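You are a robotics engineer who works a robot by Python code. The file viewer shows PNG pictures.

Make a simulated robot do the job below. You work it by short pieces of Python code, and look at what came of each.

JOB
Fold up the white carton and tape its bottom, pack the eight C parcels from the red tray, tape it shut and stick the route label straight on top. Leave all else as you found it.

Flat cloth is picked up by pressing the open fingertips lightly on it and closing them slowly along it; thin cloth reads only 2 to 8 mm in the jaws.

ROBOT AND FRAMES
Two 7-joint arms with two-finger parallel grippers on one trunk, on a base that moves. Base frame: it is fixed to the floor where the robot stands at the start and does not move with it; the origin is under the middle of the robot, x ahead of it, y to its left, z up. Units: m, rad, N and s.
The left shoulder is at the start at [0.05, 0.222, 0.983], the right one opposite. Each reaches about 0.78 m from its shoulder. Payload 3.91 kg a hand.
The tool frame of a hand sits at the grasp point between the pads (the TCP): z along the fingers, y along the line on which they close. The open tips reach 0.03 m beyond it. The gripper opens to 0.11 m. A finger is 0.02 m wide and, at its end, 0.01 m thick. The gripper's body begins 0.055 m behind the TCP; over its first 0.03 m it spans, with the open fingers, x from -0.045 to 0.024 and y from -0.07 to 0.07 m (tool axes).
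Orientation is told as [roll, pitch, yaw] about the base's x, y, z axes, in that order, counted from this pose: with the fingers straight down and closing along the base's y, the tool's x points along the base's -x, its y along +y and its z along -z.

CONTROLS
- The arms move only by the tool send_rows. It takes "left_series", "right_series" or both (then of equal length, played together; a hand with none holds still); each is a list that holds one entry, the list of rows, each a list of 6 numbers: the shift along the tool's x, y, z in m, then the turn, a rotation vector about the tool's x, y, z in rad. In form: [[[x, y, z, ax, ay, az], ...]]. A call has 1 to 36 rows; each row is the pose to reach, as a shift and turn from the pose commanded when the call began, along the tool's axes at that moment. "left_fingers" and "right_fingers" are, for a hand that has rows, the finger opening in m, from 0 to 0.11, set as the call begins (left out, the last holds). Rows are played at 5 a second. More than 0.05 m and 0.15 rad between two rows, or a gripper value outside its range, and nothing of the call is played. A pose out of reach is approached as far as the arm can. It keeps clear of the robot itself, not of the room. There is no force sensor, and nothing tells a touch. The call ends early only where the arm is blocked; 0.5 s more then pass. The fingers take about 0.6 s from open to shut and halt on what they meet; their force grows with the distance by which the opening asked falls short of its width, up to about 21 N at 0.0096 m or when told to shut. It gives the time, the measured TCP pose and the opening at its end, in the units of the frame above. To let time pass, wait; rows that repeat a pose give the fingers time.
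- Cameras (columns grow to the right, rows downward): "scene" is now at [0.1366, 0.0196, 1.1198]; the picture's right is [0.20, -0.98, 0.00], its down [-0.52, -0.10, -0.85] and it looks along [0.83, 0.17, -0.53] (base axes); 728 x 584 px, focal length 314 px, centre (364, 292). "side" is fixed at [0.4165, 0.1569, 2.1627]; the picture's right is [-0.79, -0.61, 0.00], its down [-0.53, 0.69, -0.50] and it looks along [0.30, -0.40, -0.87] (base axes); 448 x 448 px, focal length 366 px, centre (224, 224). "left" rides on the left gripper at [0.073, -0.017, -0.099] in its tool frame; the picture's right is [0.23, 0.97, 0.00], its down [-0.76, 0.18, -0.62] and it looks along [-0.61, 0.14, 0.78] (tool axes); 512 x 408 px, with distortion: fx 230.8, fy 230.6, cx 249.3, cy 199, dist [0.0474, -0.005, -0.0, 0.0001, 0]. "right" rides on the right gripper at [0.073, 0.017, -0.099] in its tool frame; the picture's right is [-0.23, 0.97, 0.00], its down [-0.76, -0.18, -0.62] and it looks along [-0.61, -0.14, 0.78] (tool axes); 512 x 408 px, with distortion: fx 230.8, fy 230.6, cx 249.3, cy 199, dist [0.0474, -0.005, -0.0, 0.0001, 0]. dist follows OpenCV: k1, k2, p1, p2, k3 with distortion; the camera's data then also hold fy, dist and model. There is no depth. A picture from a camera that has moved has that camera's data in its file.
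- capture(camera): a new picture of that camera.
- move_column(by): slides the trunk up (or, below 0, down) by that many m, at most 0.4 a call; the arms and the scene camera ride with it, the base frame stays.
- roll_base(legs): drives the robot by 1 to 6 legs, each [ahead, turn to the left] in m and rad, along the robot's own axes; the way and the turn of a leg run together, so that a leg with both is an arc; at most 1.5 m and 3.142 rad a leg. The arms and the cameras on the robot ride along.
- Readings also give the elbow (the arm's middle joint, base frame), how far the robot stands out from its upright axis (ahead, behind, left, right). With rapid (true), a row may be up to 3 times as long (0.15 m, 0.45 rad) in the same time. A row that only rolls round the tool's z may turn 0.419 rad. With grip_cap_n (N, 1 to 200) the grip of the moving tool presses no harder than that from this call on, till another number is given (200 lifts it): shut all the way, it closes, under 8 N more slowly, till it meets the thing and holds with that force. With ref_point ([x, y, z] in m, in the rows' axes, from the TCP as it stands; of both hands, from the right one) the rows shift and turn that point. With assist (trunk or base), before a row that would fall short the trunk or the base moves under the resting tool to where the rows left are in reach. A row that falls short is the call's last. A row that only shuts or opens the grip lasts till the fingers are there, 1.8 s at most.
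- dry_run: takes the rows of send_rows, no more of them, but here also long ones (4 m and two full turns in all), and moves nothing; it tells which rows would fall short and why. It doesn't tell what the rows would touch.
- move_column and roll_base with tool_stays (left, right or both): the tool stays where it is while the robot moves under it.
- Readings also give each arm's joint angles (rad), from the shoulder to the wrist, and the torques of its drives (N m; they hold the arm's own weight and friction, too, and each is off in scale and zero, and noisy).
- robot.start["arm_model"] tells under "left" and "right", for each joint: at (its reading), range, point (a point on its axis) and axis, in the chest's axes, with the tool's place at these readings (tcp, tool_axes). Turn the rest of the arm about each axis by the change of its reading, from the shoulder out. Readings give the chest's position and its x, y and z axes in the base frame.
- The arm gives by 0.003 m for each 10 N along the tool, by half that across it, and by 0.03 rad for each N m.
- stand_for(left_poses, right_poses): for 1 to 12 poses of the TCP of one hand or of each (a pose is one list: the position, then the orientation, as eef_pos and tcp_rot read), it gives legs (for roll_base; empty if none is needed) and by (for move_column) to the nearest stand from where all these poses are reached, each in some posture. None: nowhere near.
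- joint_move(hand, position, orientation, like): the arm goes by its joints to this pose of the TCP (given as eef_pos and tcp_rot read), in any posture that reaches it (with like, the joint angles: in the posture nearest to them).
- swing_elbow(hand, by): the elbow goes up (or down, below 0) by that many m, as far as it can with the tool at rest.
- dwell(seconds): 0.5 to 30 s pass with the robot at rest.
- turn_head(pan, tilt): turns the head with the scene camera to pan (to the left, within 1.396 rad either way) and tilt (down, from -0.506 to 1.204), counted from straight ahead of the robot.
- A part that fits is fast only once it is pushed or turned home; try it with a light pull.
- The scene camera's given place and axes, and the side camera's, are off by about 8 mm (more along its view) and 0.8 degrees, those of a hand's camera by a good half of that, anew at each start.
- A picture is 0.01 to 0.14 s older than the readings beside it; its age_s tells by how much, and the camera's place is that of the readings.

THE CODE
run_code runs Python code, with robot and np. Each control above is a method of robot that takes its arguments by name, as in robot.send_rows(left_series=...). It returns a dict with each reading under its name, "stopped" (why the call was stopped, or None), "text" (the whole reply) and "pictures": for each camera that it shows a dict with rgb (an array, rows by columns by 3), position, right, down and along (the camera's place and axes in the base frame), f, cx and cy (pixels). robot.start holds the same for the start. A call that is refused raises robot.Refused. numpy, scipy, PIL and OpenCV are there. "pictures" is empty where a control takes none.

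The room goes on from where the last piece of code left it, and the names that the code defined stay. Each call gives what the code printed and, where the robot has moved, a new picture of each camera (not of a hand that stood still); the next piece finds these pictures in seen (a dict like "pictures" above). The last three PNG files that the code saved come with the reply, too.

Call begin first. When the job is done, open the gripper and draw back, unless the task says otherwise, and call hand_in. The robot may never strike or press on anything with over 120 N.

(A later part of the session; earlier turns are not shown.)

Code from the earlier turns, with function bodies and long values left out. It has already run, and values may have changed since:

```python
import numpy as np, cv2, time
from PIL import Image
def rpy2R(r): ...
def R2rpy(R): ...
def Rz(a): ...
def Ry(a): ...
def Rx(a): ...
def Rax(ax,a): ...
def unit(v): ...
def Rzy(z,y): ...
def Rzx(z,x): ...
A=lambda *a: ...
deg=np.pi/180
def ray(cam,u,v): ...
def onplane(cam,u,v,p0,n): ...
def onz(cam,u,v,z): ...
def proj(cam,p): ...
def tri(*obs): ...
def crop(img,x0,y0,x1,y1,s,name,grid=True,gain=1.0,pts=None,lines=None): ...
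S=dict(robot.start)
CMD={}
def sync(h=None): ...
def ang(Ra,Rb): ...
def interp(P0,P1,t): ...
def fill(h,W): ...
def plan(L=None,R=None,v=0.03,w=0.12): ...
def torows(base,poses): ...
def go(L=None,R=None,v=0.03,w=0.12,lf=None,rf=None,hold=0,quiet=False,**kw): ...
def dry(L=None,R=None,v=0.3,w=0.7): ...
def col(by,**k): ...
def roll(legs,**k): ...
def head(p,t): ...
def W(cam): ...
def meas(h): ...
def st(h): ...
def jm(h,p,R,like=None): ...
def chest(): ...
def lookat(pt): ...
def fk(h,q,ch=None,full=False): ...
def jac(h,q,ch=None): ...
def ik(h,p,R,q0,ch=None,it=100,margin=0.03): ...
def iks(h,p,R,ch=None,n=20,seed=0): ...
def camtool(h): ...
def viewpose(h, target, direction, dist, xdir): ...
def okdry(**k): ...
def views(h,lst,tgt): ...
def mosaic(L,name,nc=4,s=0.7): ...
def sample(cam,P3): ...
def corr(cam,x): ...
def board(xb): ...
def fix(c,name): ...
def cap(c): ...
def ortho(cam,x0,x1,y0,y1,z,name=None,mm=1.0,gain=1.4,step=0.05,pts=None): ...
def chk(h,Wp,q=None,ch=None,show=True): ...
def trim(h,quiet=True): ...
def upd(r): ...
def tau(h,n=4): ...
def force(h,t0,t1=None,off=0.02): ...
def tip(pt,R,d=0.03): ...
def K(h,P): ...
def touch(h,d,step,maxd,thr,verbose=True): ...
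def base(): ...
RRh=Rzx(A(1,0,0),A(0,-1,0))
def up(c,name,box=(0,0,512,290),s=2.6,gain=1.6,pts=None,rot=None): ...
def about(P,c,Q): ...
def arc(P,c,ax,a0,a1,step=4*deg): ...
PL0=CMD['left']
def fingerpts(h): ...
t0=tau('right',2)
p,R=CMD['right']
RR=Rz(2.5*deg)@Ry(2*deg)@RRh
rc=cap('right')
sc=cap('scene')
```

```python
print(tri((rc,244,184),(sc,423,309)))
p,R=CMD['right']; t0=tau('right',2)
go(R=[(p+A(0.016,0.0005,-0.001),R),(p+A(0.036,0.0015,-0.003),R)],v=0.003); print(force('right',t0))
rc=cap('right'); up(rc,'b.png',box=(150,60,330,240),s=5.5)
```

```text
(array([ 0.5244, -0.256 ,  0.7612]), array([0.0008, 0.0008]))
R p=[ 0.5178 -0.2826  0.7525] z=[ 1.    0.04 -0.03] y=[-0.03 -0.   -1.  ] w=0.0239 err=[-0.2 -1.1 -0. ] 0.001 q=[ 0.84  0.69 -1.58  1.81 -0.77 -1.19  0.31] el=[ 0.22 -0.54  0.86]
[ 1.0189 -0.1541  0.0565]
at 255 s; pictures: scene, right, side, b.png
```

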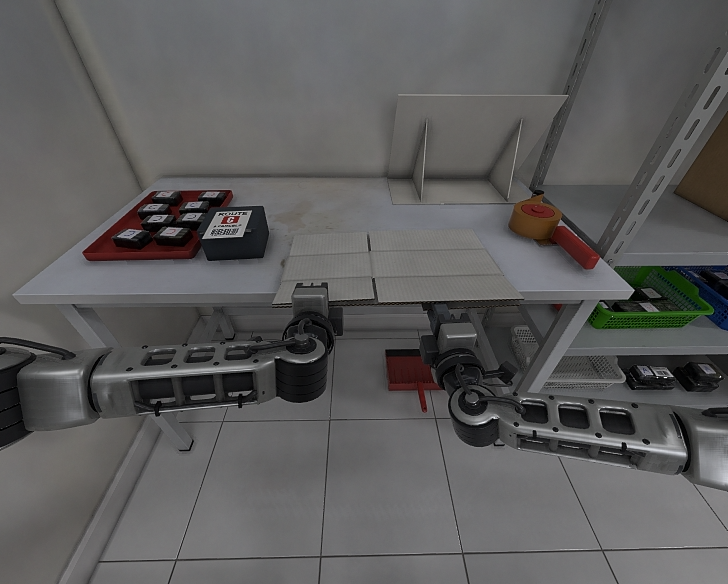

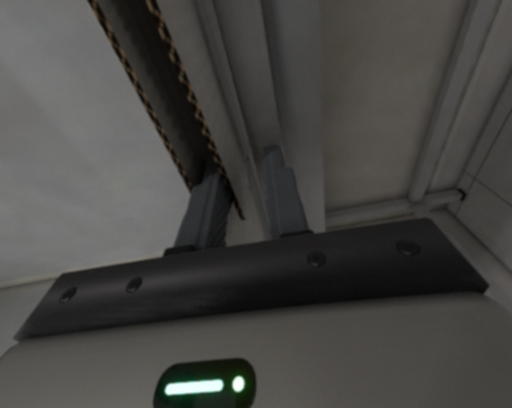

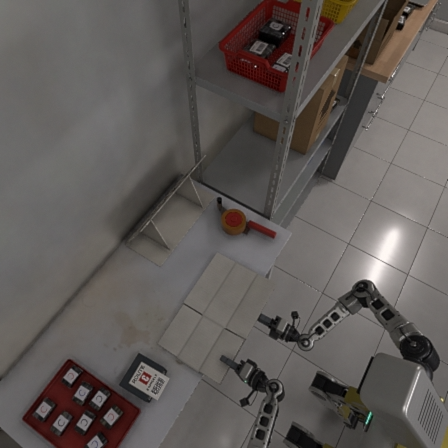

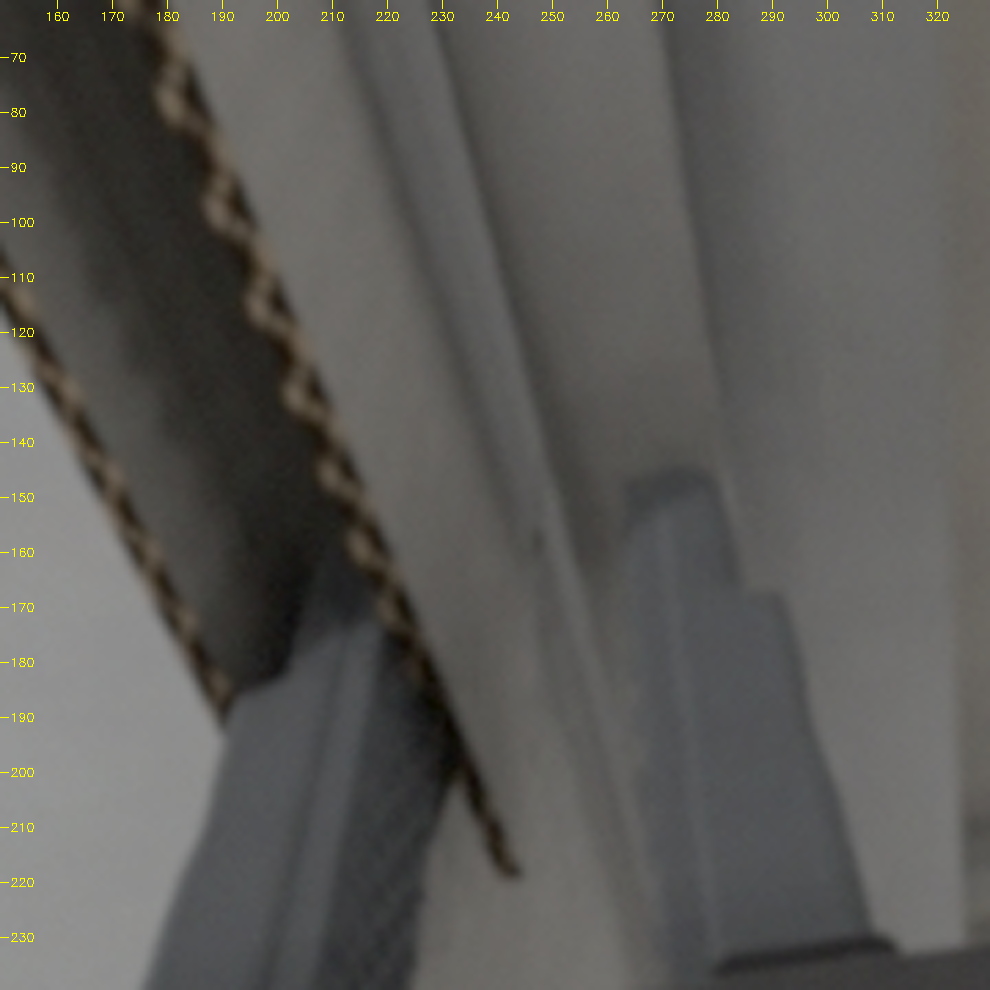

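```python
p,R=CMD['right']
go(R=(p+A(0,0,0.0045),R),rf=0.013,v=0.002,quiet=True)
go(R=(p+A(0,0,0.008),R),rf=0.0,v=0.002,hold=2)
RR=Rz(1.0*deg)@Rx(-2*deg)@RRh
go(L=PL0,R=(p+A(-0.003,0,0.002),RR),w=0.04,v=0.003)
go(lf=0.045,hold=2)
p,R=CMD['left']; go(L=(p+A(-0.075,0,0.003),R),v=0.015)
rc=cap('right'); lc=cap('left'); sc=cap('scene')
up(lc,'b.png',box=(110,0,400,290),s=3.5); crop(sc,260,210,540,350,5,'a.png',gain=1.4)
```

```text
R p=[ 0.5179 -0.2821  0.7613] z=[ 1.    0.04 -0.04] y=[-0.04 -0.01 -1.  ] w=0.0031 err=[-0.1 -0.6  0.8] 0.013 q=[ 0.87  0.7  -1.6   1.84 -0.74 -1.21  0.29] el=[ 0.23 -0.54  0.87]
L p=[ 0.5272 -0.0729  0.7536] z=[ 1. -0. -0.] y=[0.   0.01 1.  ] w=0.0092 err=[-1.8 -0.9 -0.6] 0.006 q=[ 0.95  0.46 -1.72  1.68 -0.69 -1.39  0.33] el=[0.27 0.19 0.86]
R p=[ 0.5131 -0.2814  0.7538] z=[ 1.    0.03 -0.01] y=[-0.01 -0.04 -1.  ] w=0.0024 err=[-1.9  0.1 -0.7] 0.020 q=[ 0.85  0.68 -1.61  1.81 -0.8  -1.23  0.3 ] el=[ 0.22 -0.54  0.86]
L p=[ 0.5271 -0.0731  0.7534] z=[ 1. -0. -0.] y=[ 0. -0.  1.] w=0.0452 err=[-1.9 -1.1 -0.8] 0.006 q=[ 0.95  0.46 -1.73  1.68 -0.7  -1.39  0.33] el=[0.27 0.19 0.86]
L p=[ 0.4526 -0.0732  0.7559] z=[ 1. -0. -0.] y=[ 0. -0.  1.] w=0.0452 err=[-1.4 -1.2 -1.3] 0.006 q=[ 0.87  0.51 -1.78  1.91 -0.78 -1.58  0.26] el=[0.25 0.2  0.84]
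at 261 s; pictures: scene, right, left, side, b.png, a.png
```

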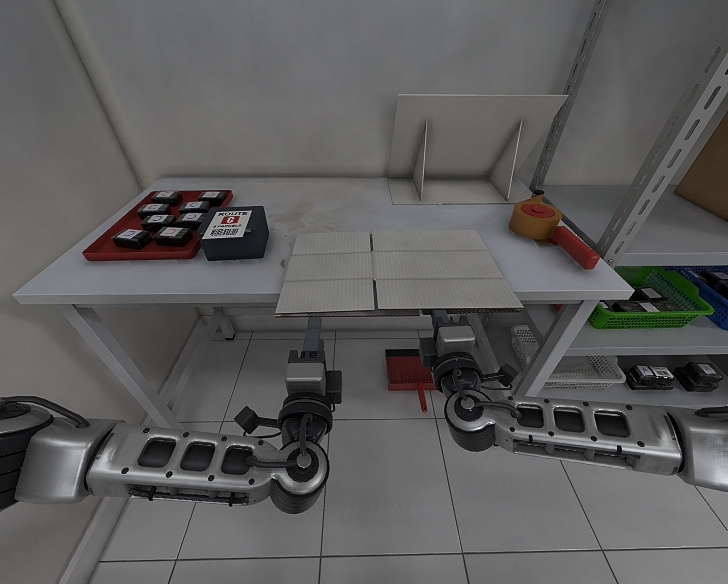

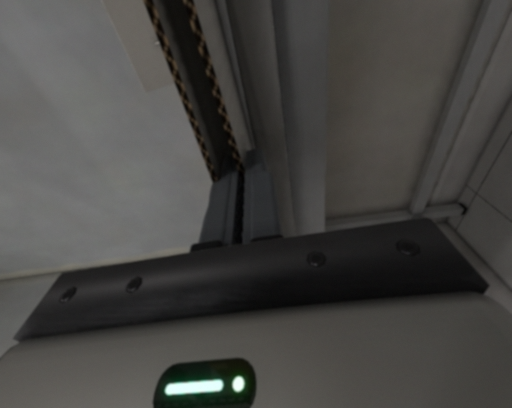

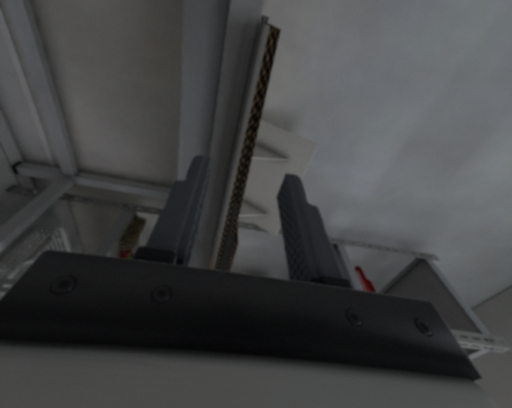

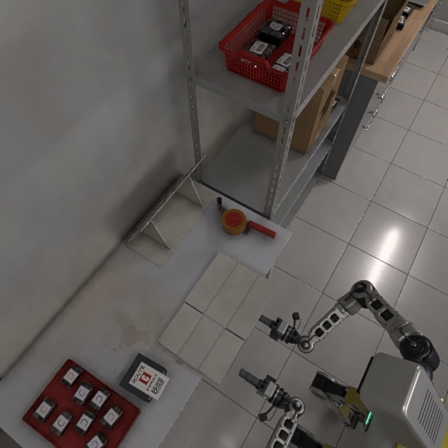

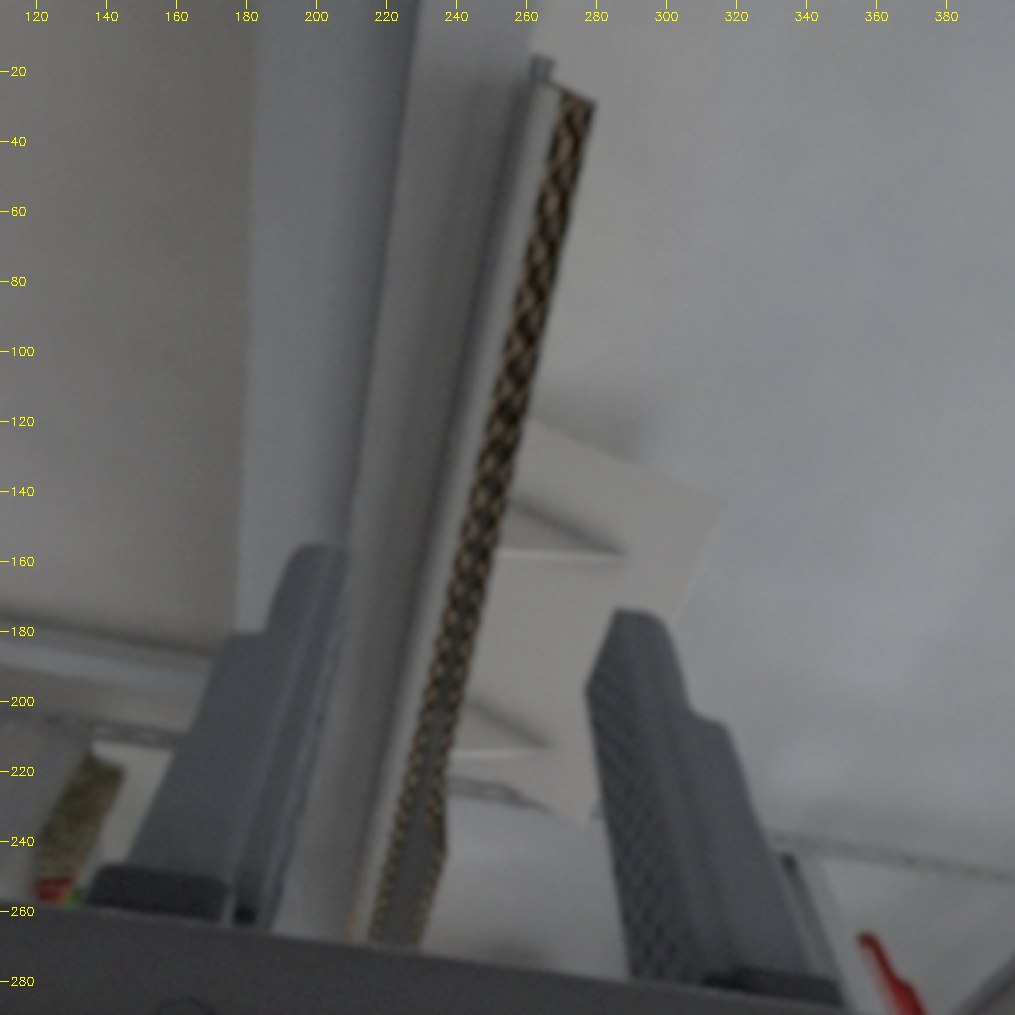

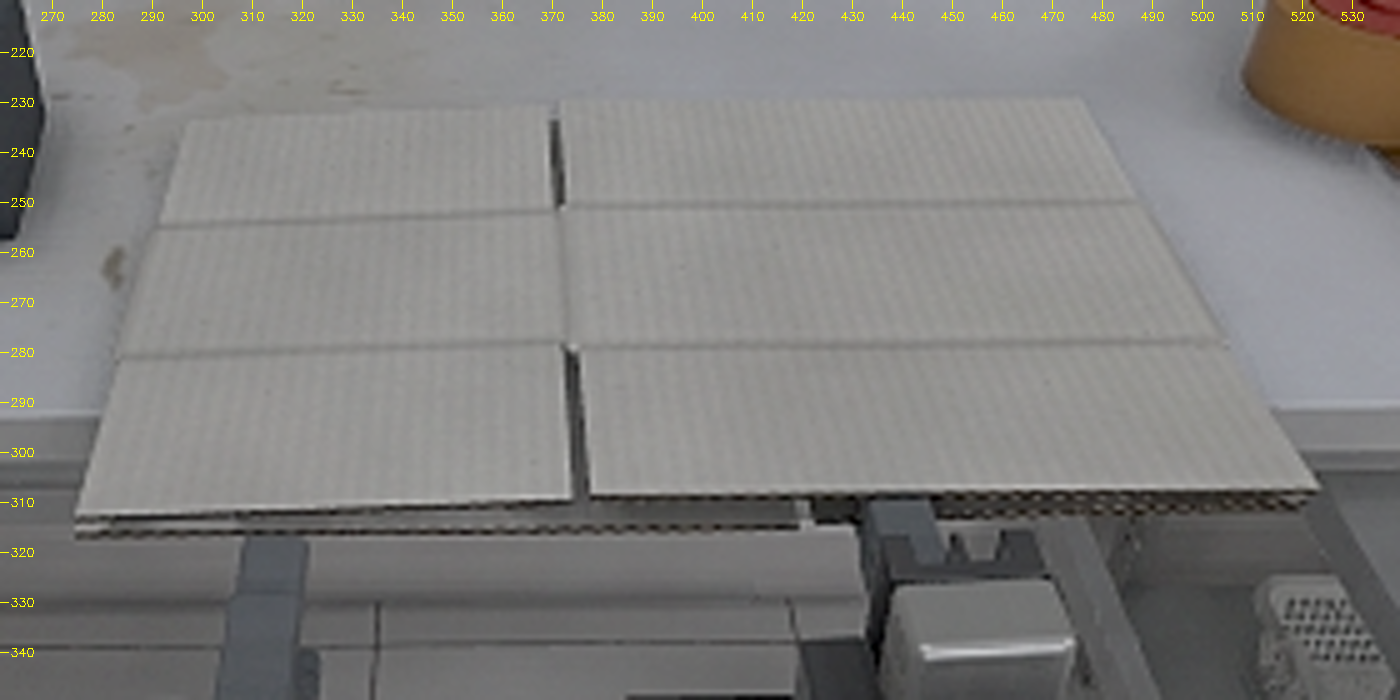

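```python
PR0=CMD['right']; hg=A(0.6,-0.252,0.7535); axx=Rz(1.0*deg)@A(-1,0,0)
ims=[]; a0=0
for a1 in (6,12,20):
    go(R=arc(PR0,hg,axx,a0*deg,a1*deg,2*deg)); a0=a1; print(S['right_joint torques'])
    sc=cap('scene'); ims.append(crop(sc,260,200,540,340,3.5,None,gain=1.4))
Image.fromarray(np.vstack(ims[1:])).save('a.png')
```

```text
R p=[ 0.5146 -0.282   0.7564] z=[ 1.    0.02 -0.  ] y=[ 0.   -0.14 -0.99] w=0.0027 err=[-0.4 -0.8 -1. ] 0.003 q=[ 0.86  0.67 -1.63  1.81 -0.79 -1.26  0.2 ] el=[ 0.23 -0.54  0.86]
[10.03, 1.17, 5.13, 2.58, -1.04, -0.32, -0.21]
R p=[ 0.5155 -0.2812  0.7607] z=[ 1.    0.02 -0.01] y=[-0.   -0.23 -0.97] w=0.0027 err=[ 0.6 -0.5  0.4] 0.013 q=[ 0.88  0.68 -1.64  1.82 -0.77 -1.26  0.09] el=[ 0.23 -0.54  0.86]
[10.52, 1.46, 4.48, 2.82, -0.93, -0.35, -0.29]
R p=[ 0.5153 -0.2795  0.7649] z=[ 1.    0.02 -0.  ] y=[ 0.   -0.37 -0.93] w=0.0028 err=[ 0.3 -0.   0.9] 0.008 q=[ 0.9   0.67 -1.66  1.83 -0.76 -1.28 -0.05] el=[ 0.23 -0.54  0.87]
[10.44, 1.37, 4.61, 2.61, -1.03, -0.27, -0.29]
at 265 s; pictures: scene, right, side, a.png
```

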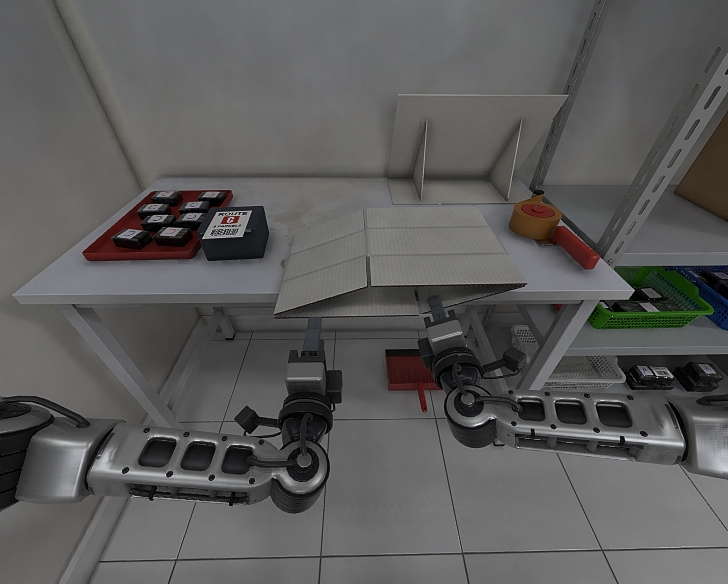

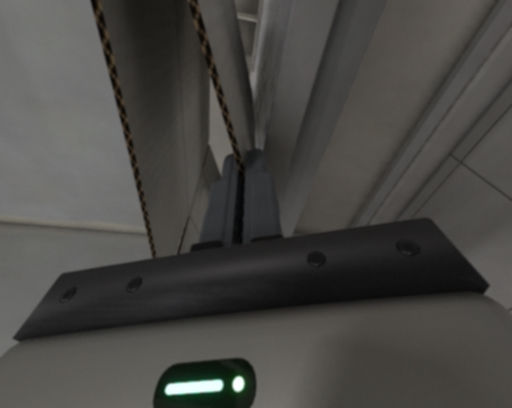

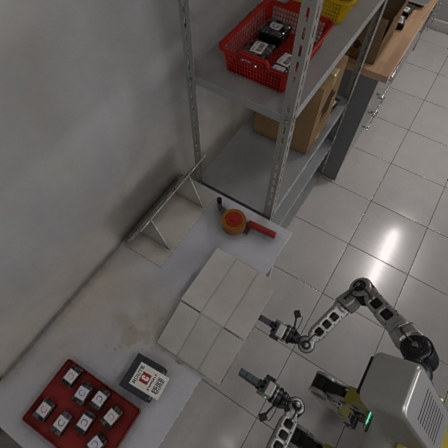

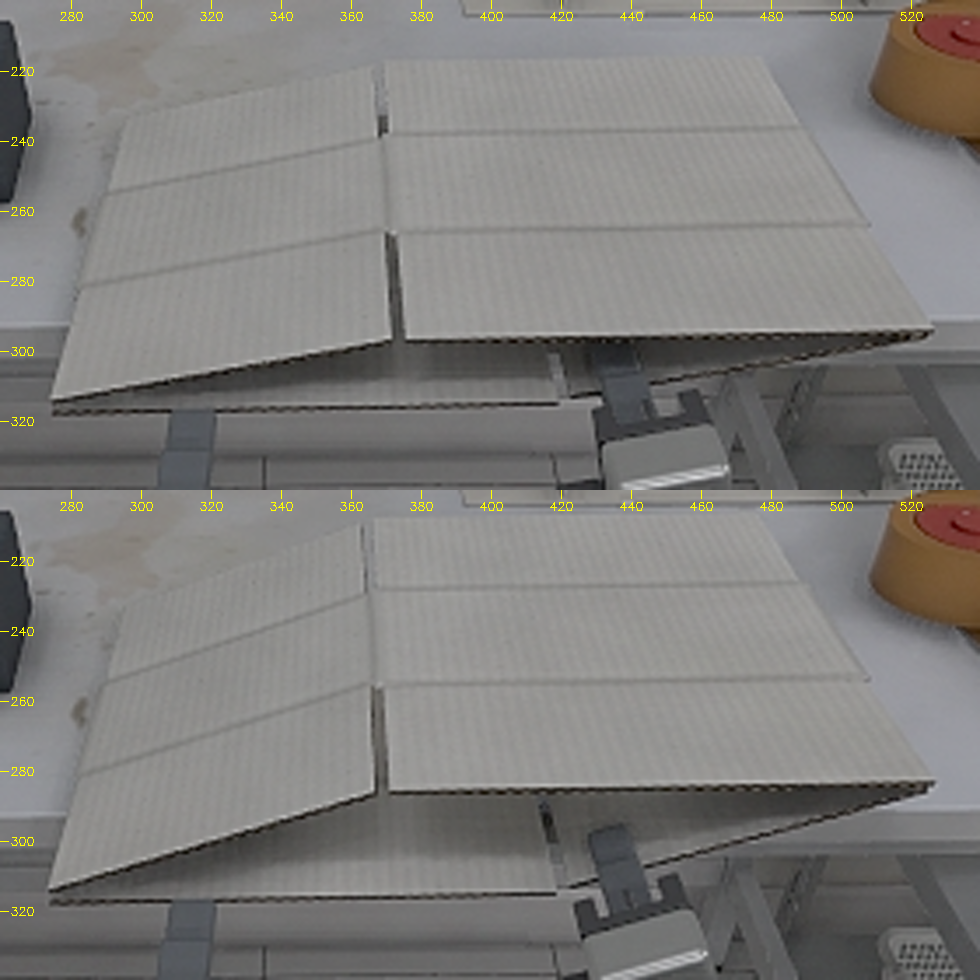

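```python
p,R=CMD['left']; go(L=(p+A(0,0.06,0.03),R),quiet=True)
ims=[]
for a1 in (40,60,88):
    go(R=arc(PR0,hg,axx,a0*deg,a1*deg,3*deg)); a0=a1; print(S['right_joint torques'])
    sc=cap('scene'); ims.append(crop(sc,240,130,540,340,2.8,None,gain=1.4))
Image.fromarray(np.vstack(ims[1:])).save('a.png')
```

```text
R p=[ 0.5152 -0.2749  0.7722] z=[ 1.    0.02 -0.01] y=[ 0.01 -0.66 -0.75] w=0.0028 err=[ 0.3 -0.6 -0.1] 0.013 q=[ 0.98  0.66 -1.74  1.85 -0.71 -1.32 -0.37] el=[ 0.25 -0.53  0.88]
[10.9, 0.9, 4.48, 1.95, -0.95, -0.26, -0.37]
R p=[ 0.515  -0.2688  0.7779] z=[ 1.    0.02 -0.01] y=[ 0.02 -0.88 -0.48] w=0.0028 err=[ 0.3 -2.2 -0.4] 0.014 q=[ 1.06  0.64 -1.82  1.87 -0.65 -1.37 -0.7 ] el=[ 0.26 -0.53  0.89]
[10.83, 0.98, 4.61, 2.14, -0.88, -0.28, -0.32]
R p=[ 0.5142 -0.2536  0.7817] z=[ 1.    0.02 -0.01] y=[ 0.02 -1.   -0.01] w=0.0028 err=[-0.3 -0.1  0.2] 0.010 q=[ 1.16  0.57 -1.93  1.86 -0.59 -1.44 -1.14] el=[ 0.28 -0.51  0.91]
[10.79, -0.31, 4.56, 1.6, -0.76, -0.2, -0.25]
at 272 s; pictures: scene, right, left, side, a.png
```

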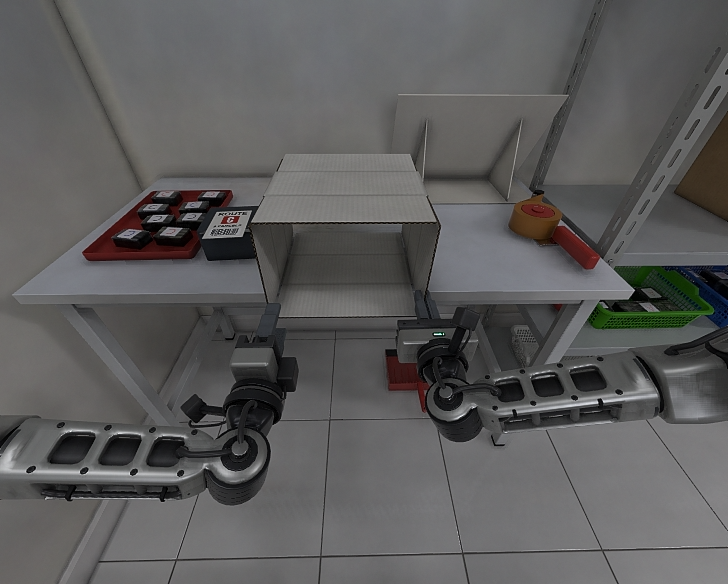

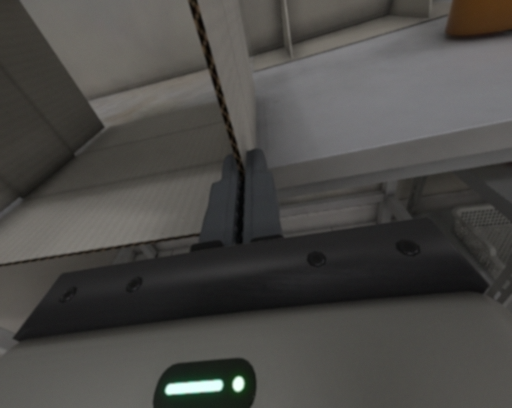

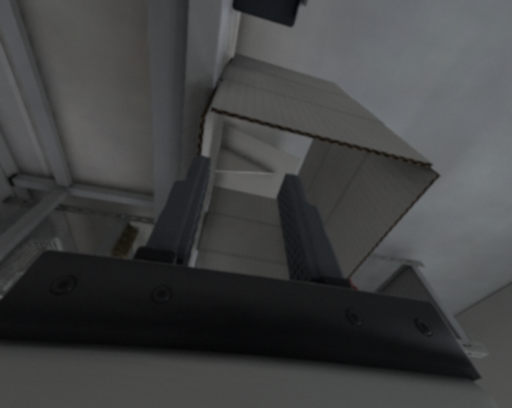

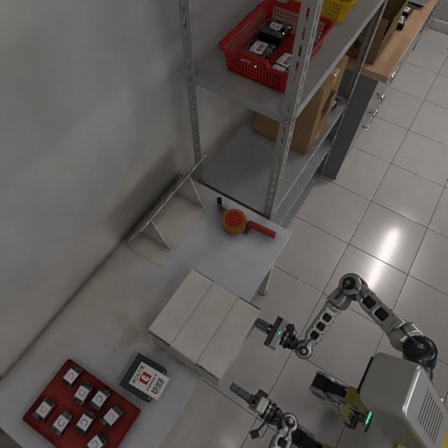

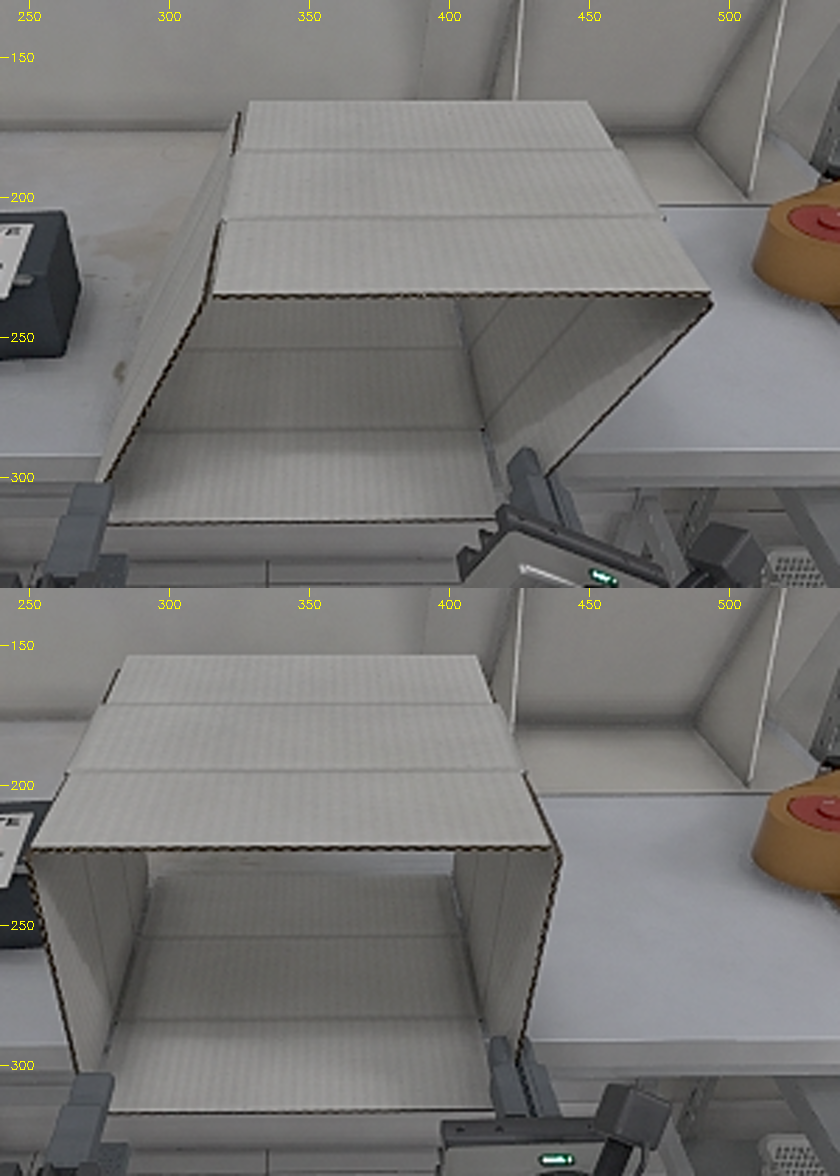

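```python
sh=A(0.0005,-0.03,0); PR0=(PR0[0]+sh,PR0[1]); hg=hg+sh
go(R=about(PR0,hg,Rax(axx,88*deg)),v=0.006)
def tw(a1):
    global a0
    go(R=arc(PR0,hg,axx,a0*deg,a1*deg,3*deg),quiet=True); a0=a1; t=tau('right',3); print(a1,np.round(t,2),S['right_width'],round(ang(meas('right')[1],CMD['right'][1]),3))
for a in (90,96,102,108,114): tw(a)
sc=cap('scene'); crop(sc,200,130,540,340,3.5,'a.png',gain=1.4)
for a in (108,102,96,90): tw(a)
```

```text
R p=[ 0.5134 -0.2852  0.781 ] z=[ 1.    0.03 -0.  ] y=[ 0.03 -1.   -0.01] w=0.0027 err=[-1.6 -1.8 -0.5] 0.011 q=[ 1.17  0.67 -1.94  1.89 -0.63 -1.4  -1.11] el=[ 0.27 -0.54  0.92]
90 [10.64  0.36  4.7   1.93 -0.9  -0.2  -0.18] 0.0027 0.009
96 [ 9.66  0.61  3.87  1.44 -0.42 -0.14 -0.15] 0.0027 0.003
102 [ 9.78  0.56  3.8   1.42 -0.3  -0.11 -0.15] 0.0027 0.004
108 [ 9.93  0.74  3.85  1.26 -0.33 -0.17 -0.12] 0.0027 0.005
114 [ 9.81  0.89  3.74  1.29 -0.2  -0.13 -0.13] 0.0027 0.005
108 [ 9.72  0.64  3.73  1.45 -0.24 -0.01 -0.04] 0.0027 0.004
102 [ 9.59  0.54  3.85  1.55 -0.32 -0.06 -0.03] 0.0027 0.005
96 [10.88  0.37  4.77  1.92 -0.85 -0.27 -0.05] 0.0027 0.002
90 [10.93  0.31  4.83  1.77 -0.88 -0.35 -0.03] 0.0027 0.004
at 294 s; pictures: scene, right, side, a.png
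```

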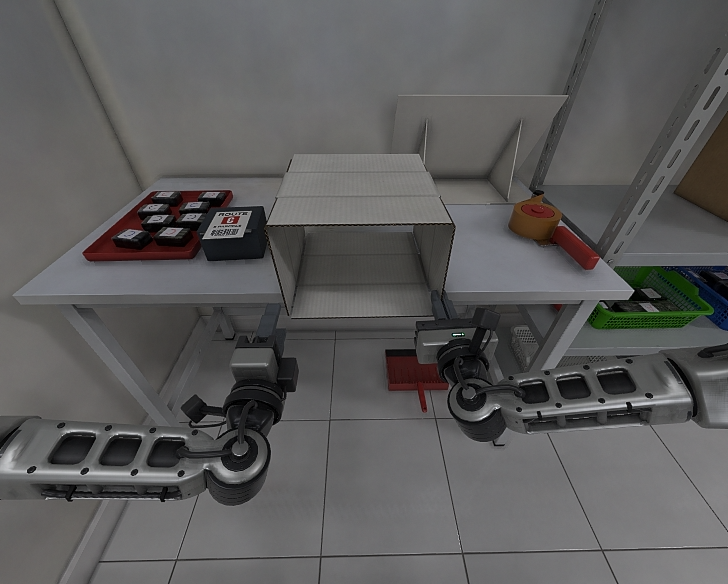

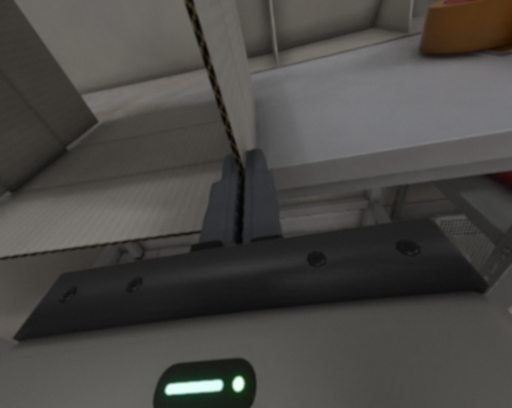

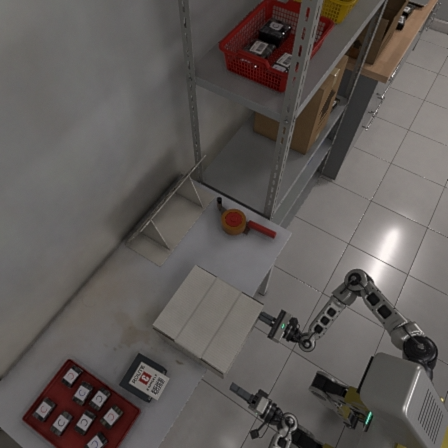

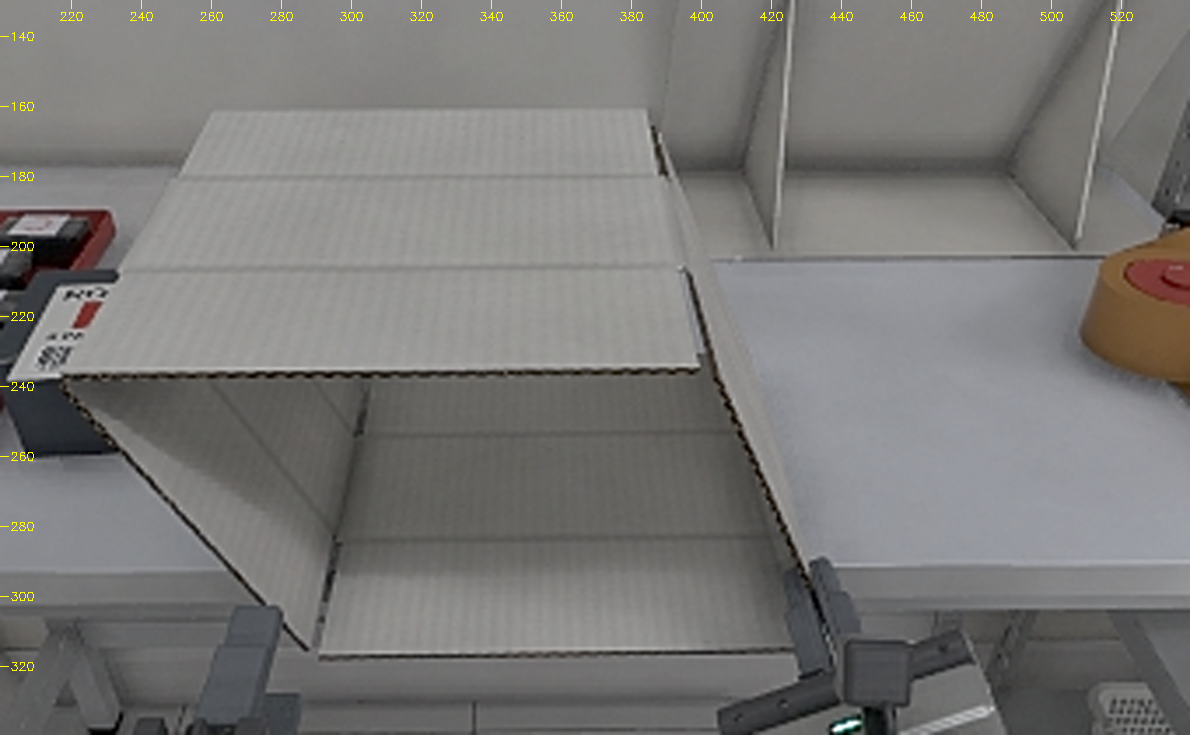

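```python
RU=Rzx(A(1,0,0),A(0,0,1))
sc=cap('scene')
WL=[(A(0.46,-0.022,0.842),RU)]
if okdry(L=WL): go(L=WL,lf=0.05)
lc=cap('left'); up(lc,'a.png',box=(60,0,460,290),s=3); sc=cap('scene'); crop(sc,240,130,500,340,4.5,'b.png',gain=1.4)
for u,v in [(266,226),(455,225),(291,318),(287,314),(430,316)]: print(onplane(sc,u,v,A(0.517,0,0),A(1,0,0)))
```

```text
L p=[ 0.4573 -0.0231  0.8429] z=[ 1. -0.  0.] y=[-0. -1. -0.] w=0.0502 err=[-2.7 -1.1  0.9] 0.003 q=[ 1.36  0.65 -2.08  2.2  -0.49 -1.7  -1.19] el=[0.29 0.24 0.96]
[ 0.517  -0.0159  0.9314]
[ 0.517  -0.2786  0.931 ]
[ 0.517  -0.0244  0.7519]
[ 0.517  -0.019   0.7617]
[ 0.517  -0.2689  0.7523]
at 297 s; pictures: scene, left, side, a.png, b.png
```

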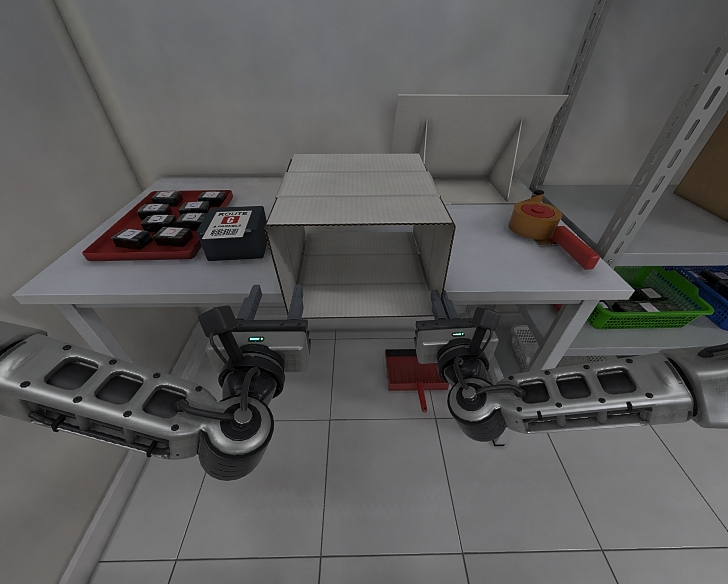

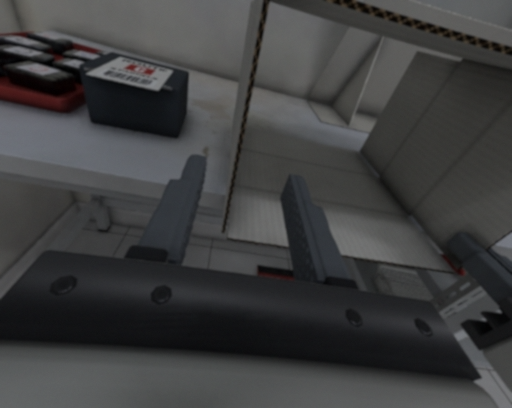

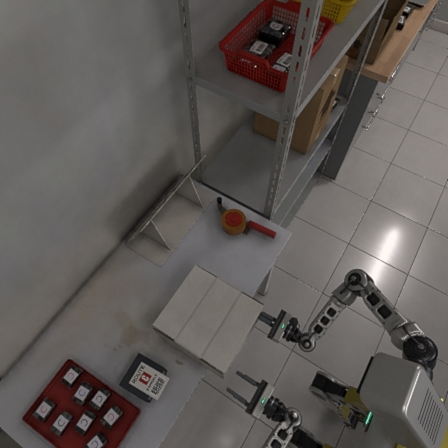

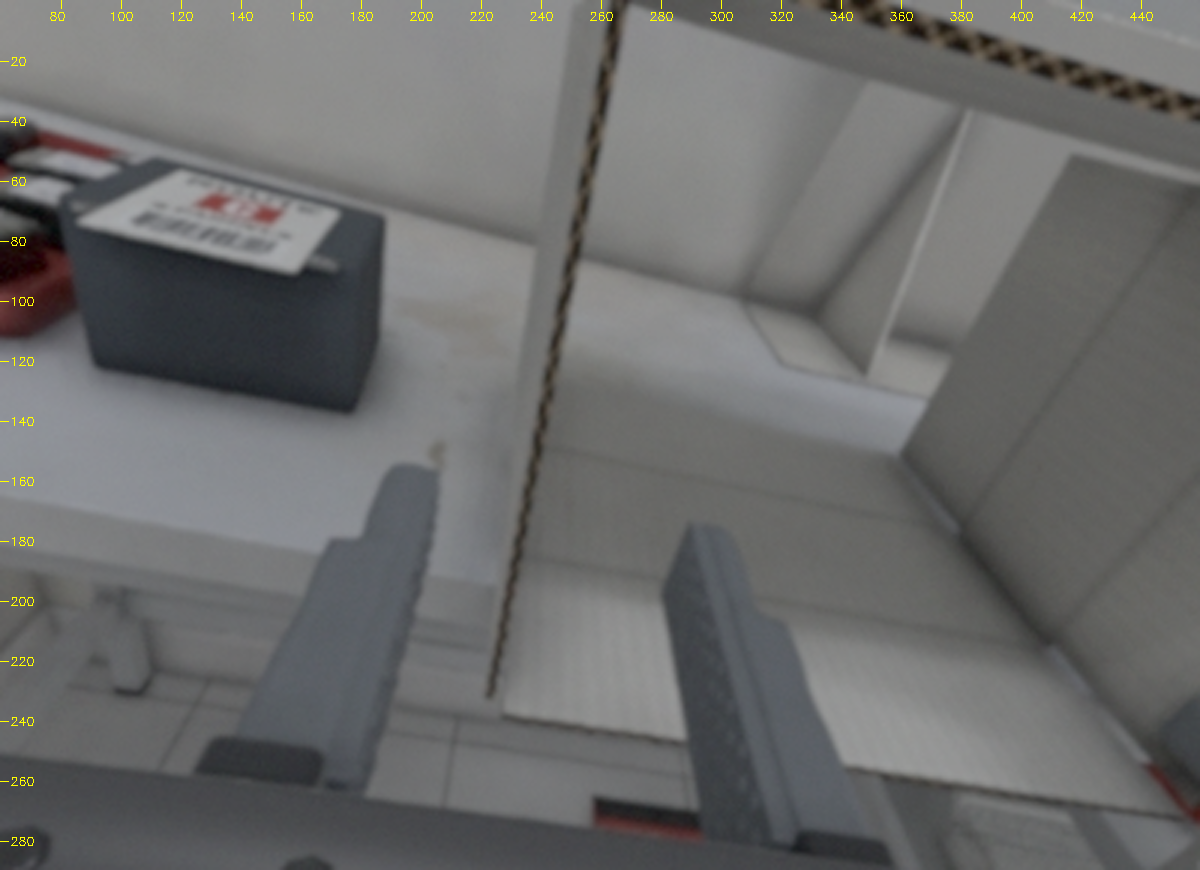

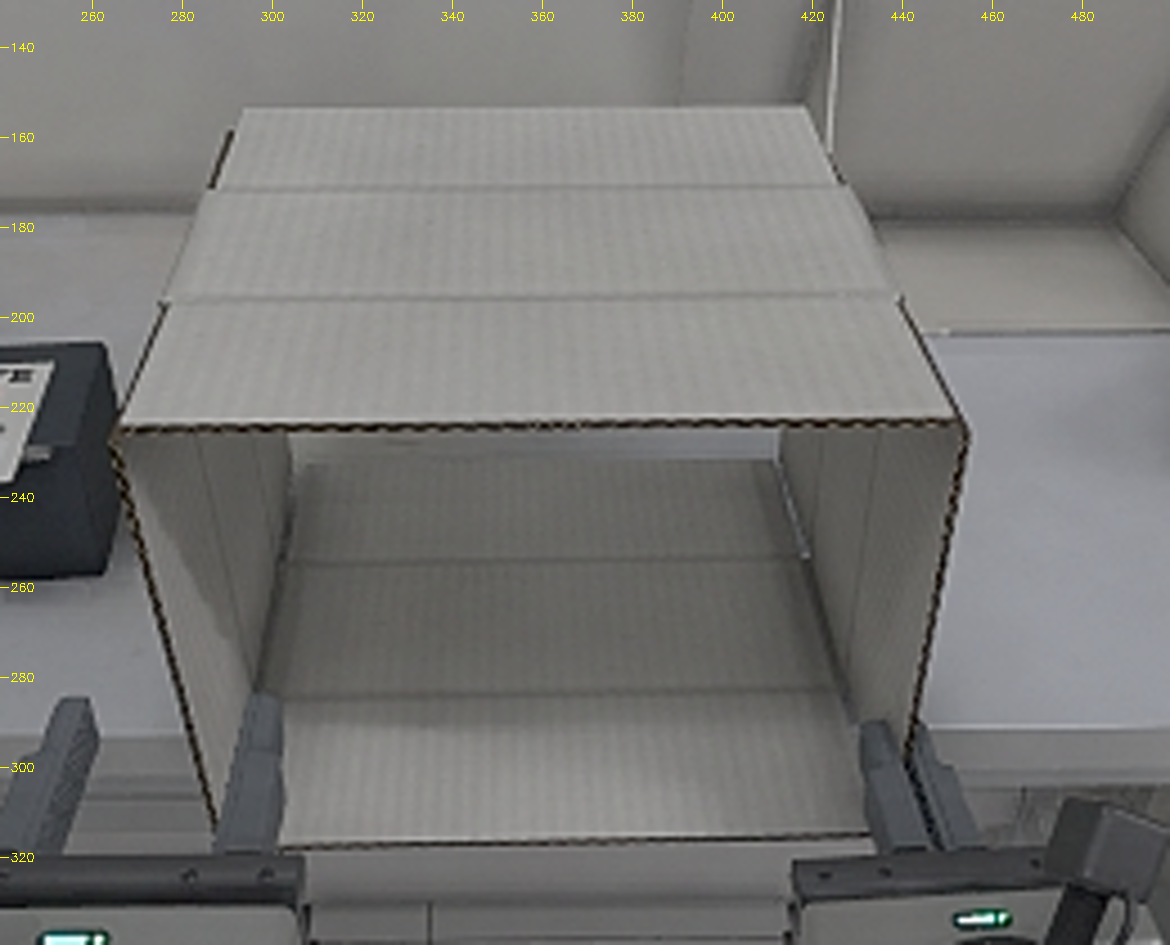

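```python
RU1=Rz(1*deg)@RU
go(L=(A(0.542,-0.018,0.842),RU1),v=0.015); go(lf=0.0,hold=3)
go(rf=0.03,hold=1)
go(R=[(A(0.515,-0.283,0.842),RU1),(A(0.546,-0.282,0.842),RU1)],v=0.012)
rc=cap('right'); up(rc,'a.png',box=(60,0,460,290),s=2.5)
go(rf=0.0,hold=3)
sc=cap('scene'); crop(sc,240,130,500,340,4,'b.png',gain=1.4)
```

```text
L p=[ 0.5405 -0.0188  0.8425] z=[1.   0.02 0.  ] y=[ 0.02 -1.    0.  ] w=0.0502 err=[-1.5 -0.8  0.5] 0.003 q=[ 1.41  0.61 -2.01  1.94 -0.39 -1.47 -1.13] el=[0.3  0.23 0.97]
L p=[ 0.5404 -0.0188  0.8421] z=[1.   0.02 0.  ] y=[ 0.02 -1.    0.01] w=0.0031 err=[-1.6 -0.8  0.1] 0.007 q=[ 1.41  0.61 -2.01  1.94 -0.39 -1.47 -1.12] el=[0.3  0.23 0.97]
R p=[ 0.5158 -0.284   0.781 ] z=[ 1.    0.02 -0.  ] y=[ 0.02 -1.    0.04] w=0.0295 err=[ 0.8 -1.5 -0.5] 0.004 q=[ 1.18  0.65 -1.96  1.88 -0.62 -1.41 -1.14] el=[ 0.27 -0.54  0.92]
R p=[ 0.547  -0.2826  0.8424] z=[ 1.    0.02 -0.  ] y=[ 0.02 -1.    0.01] w=0.0295 err=[ 1.  -0.6  0.4] 0.006 q=[ 1.29  0.68 -1.87  1.92 -0.48 -1.32 -1.21] el=[ 0.27 -0.54  0.95]
R p=[ 0.5471 -0.2824  0.8425] z=[1.   0.02 0.  ] y=[ 0.02 -1.    0.  ] w=0.0032 err=[ 1.1 -0.4  0.5] 0.005 q=[ 1.29  0.69 -1.87  1.92 -0.48 -1.32 -1.21] el=[ 0.27 -0.54  0.95]
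at 304 s; pictures: scene, right, left, side, a.png, b.png
```

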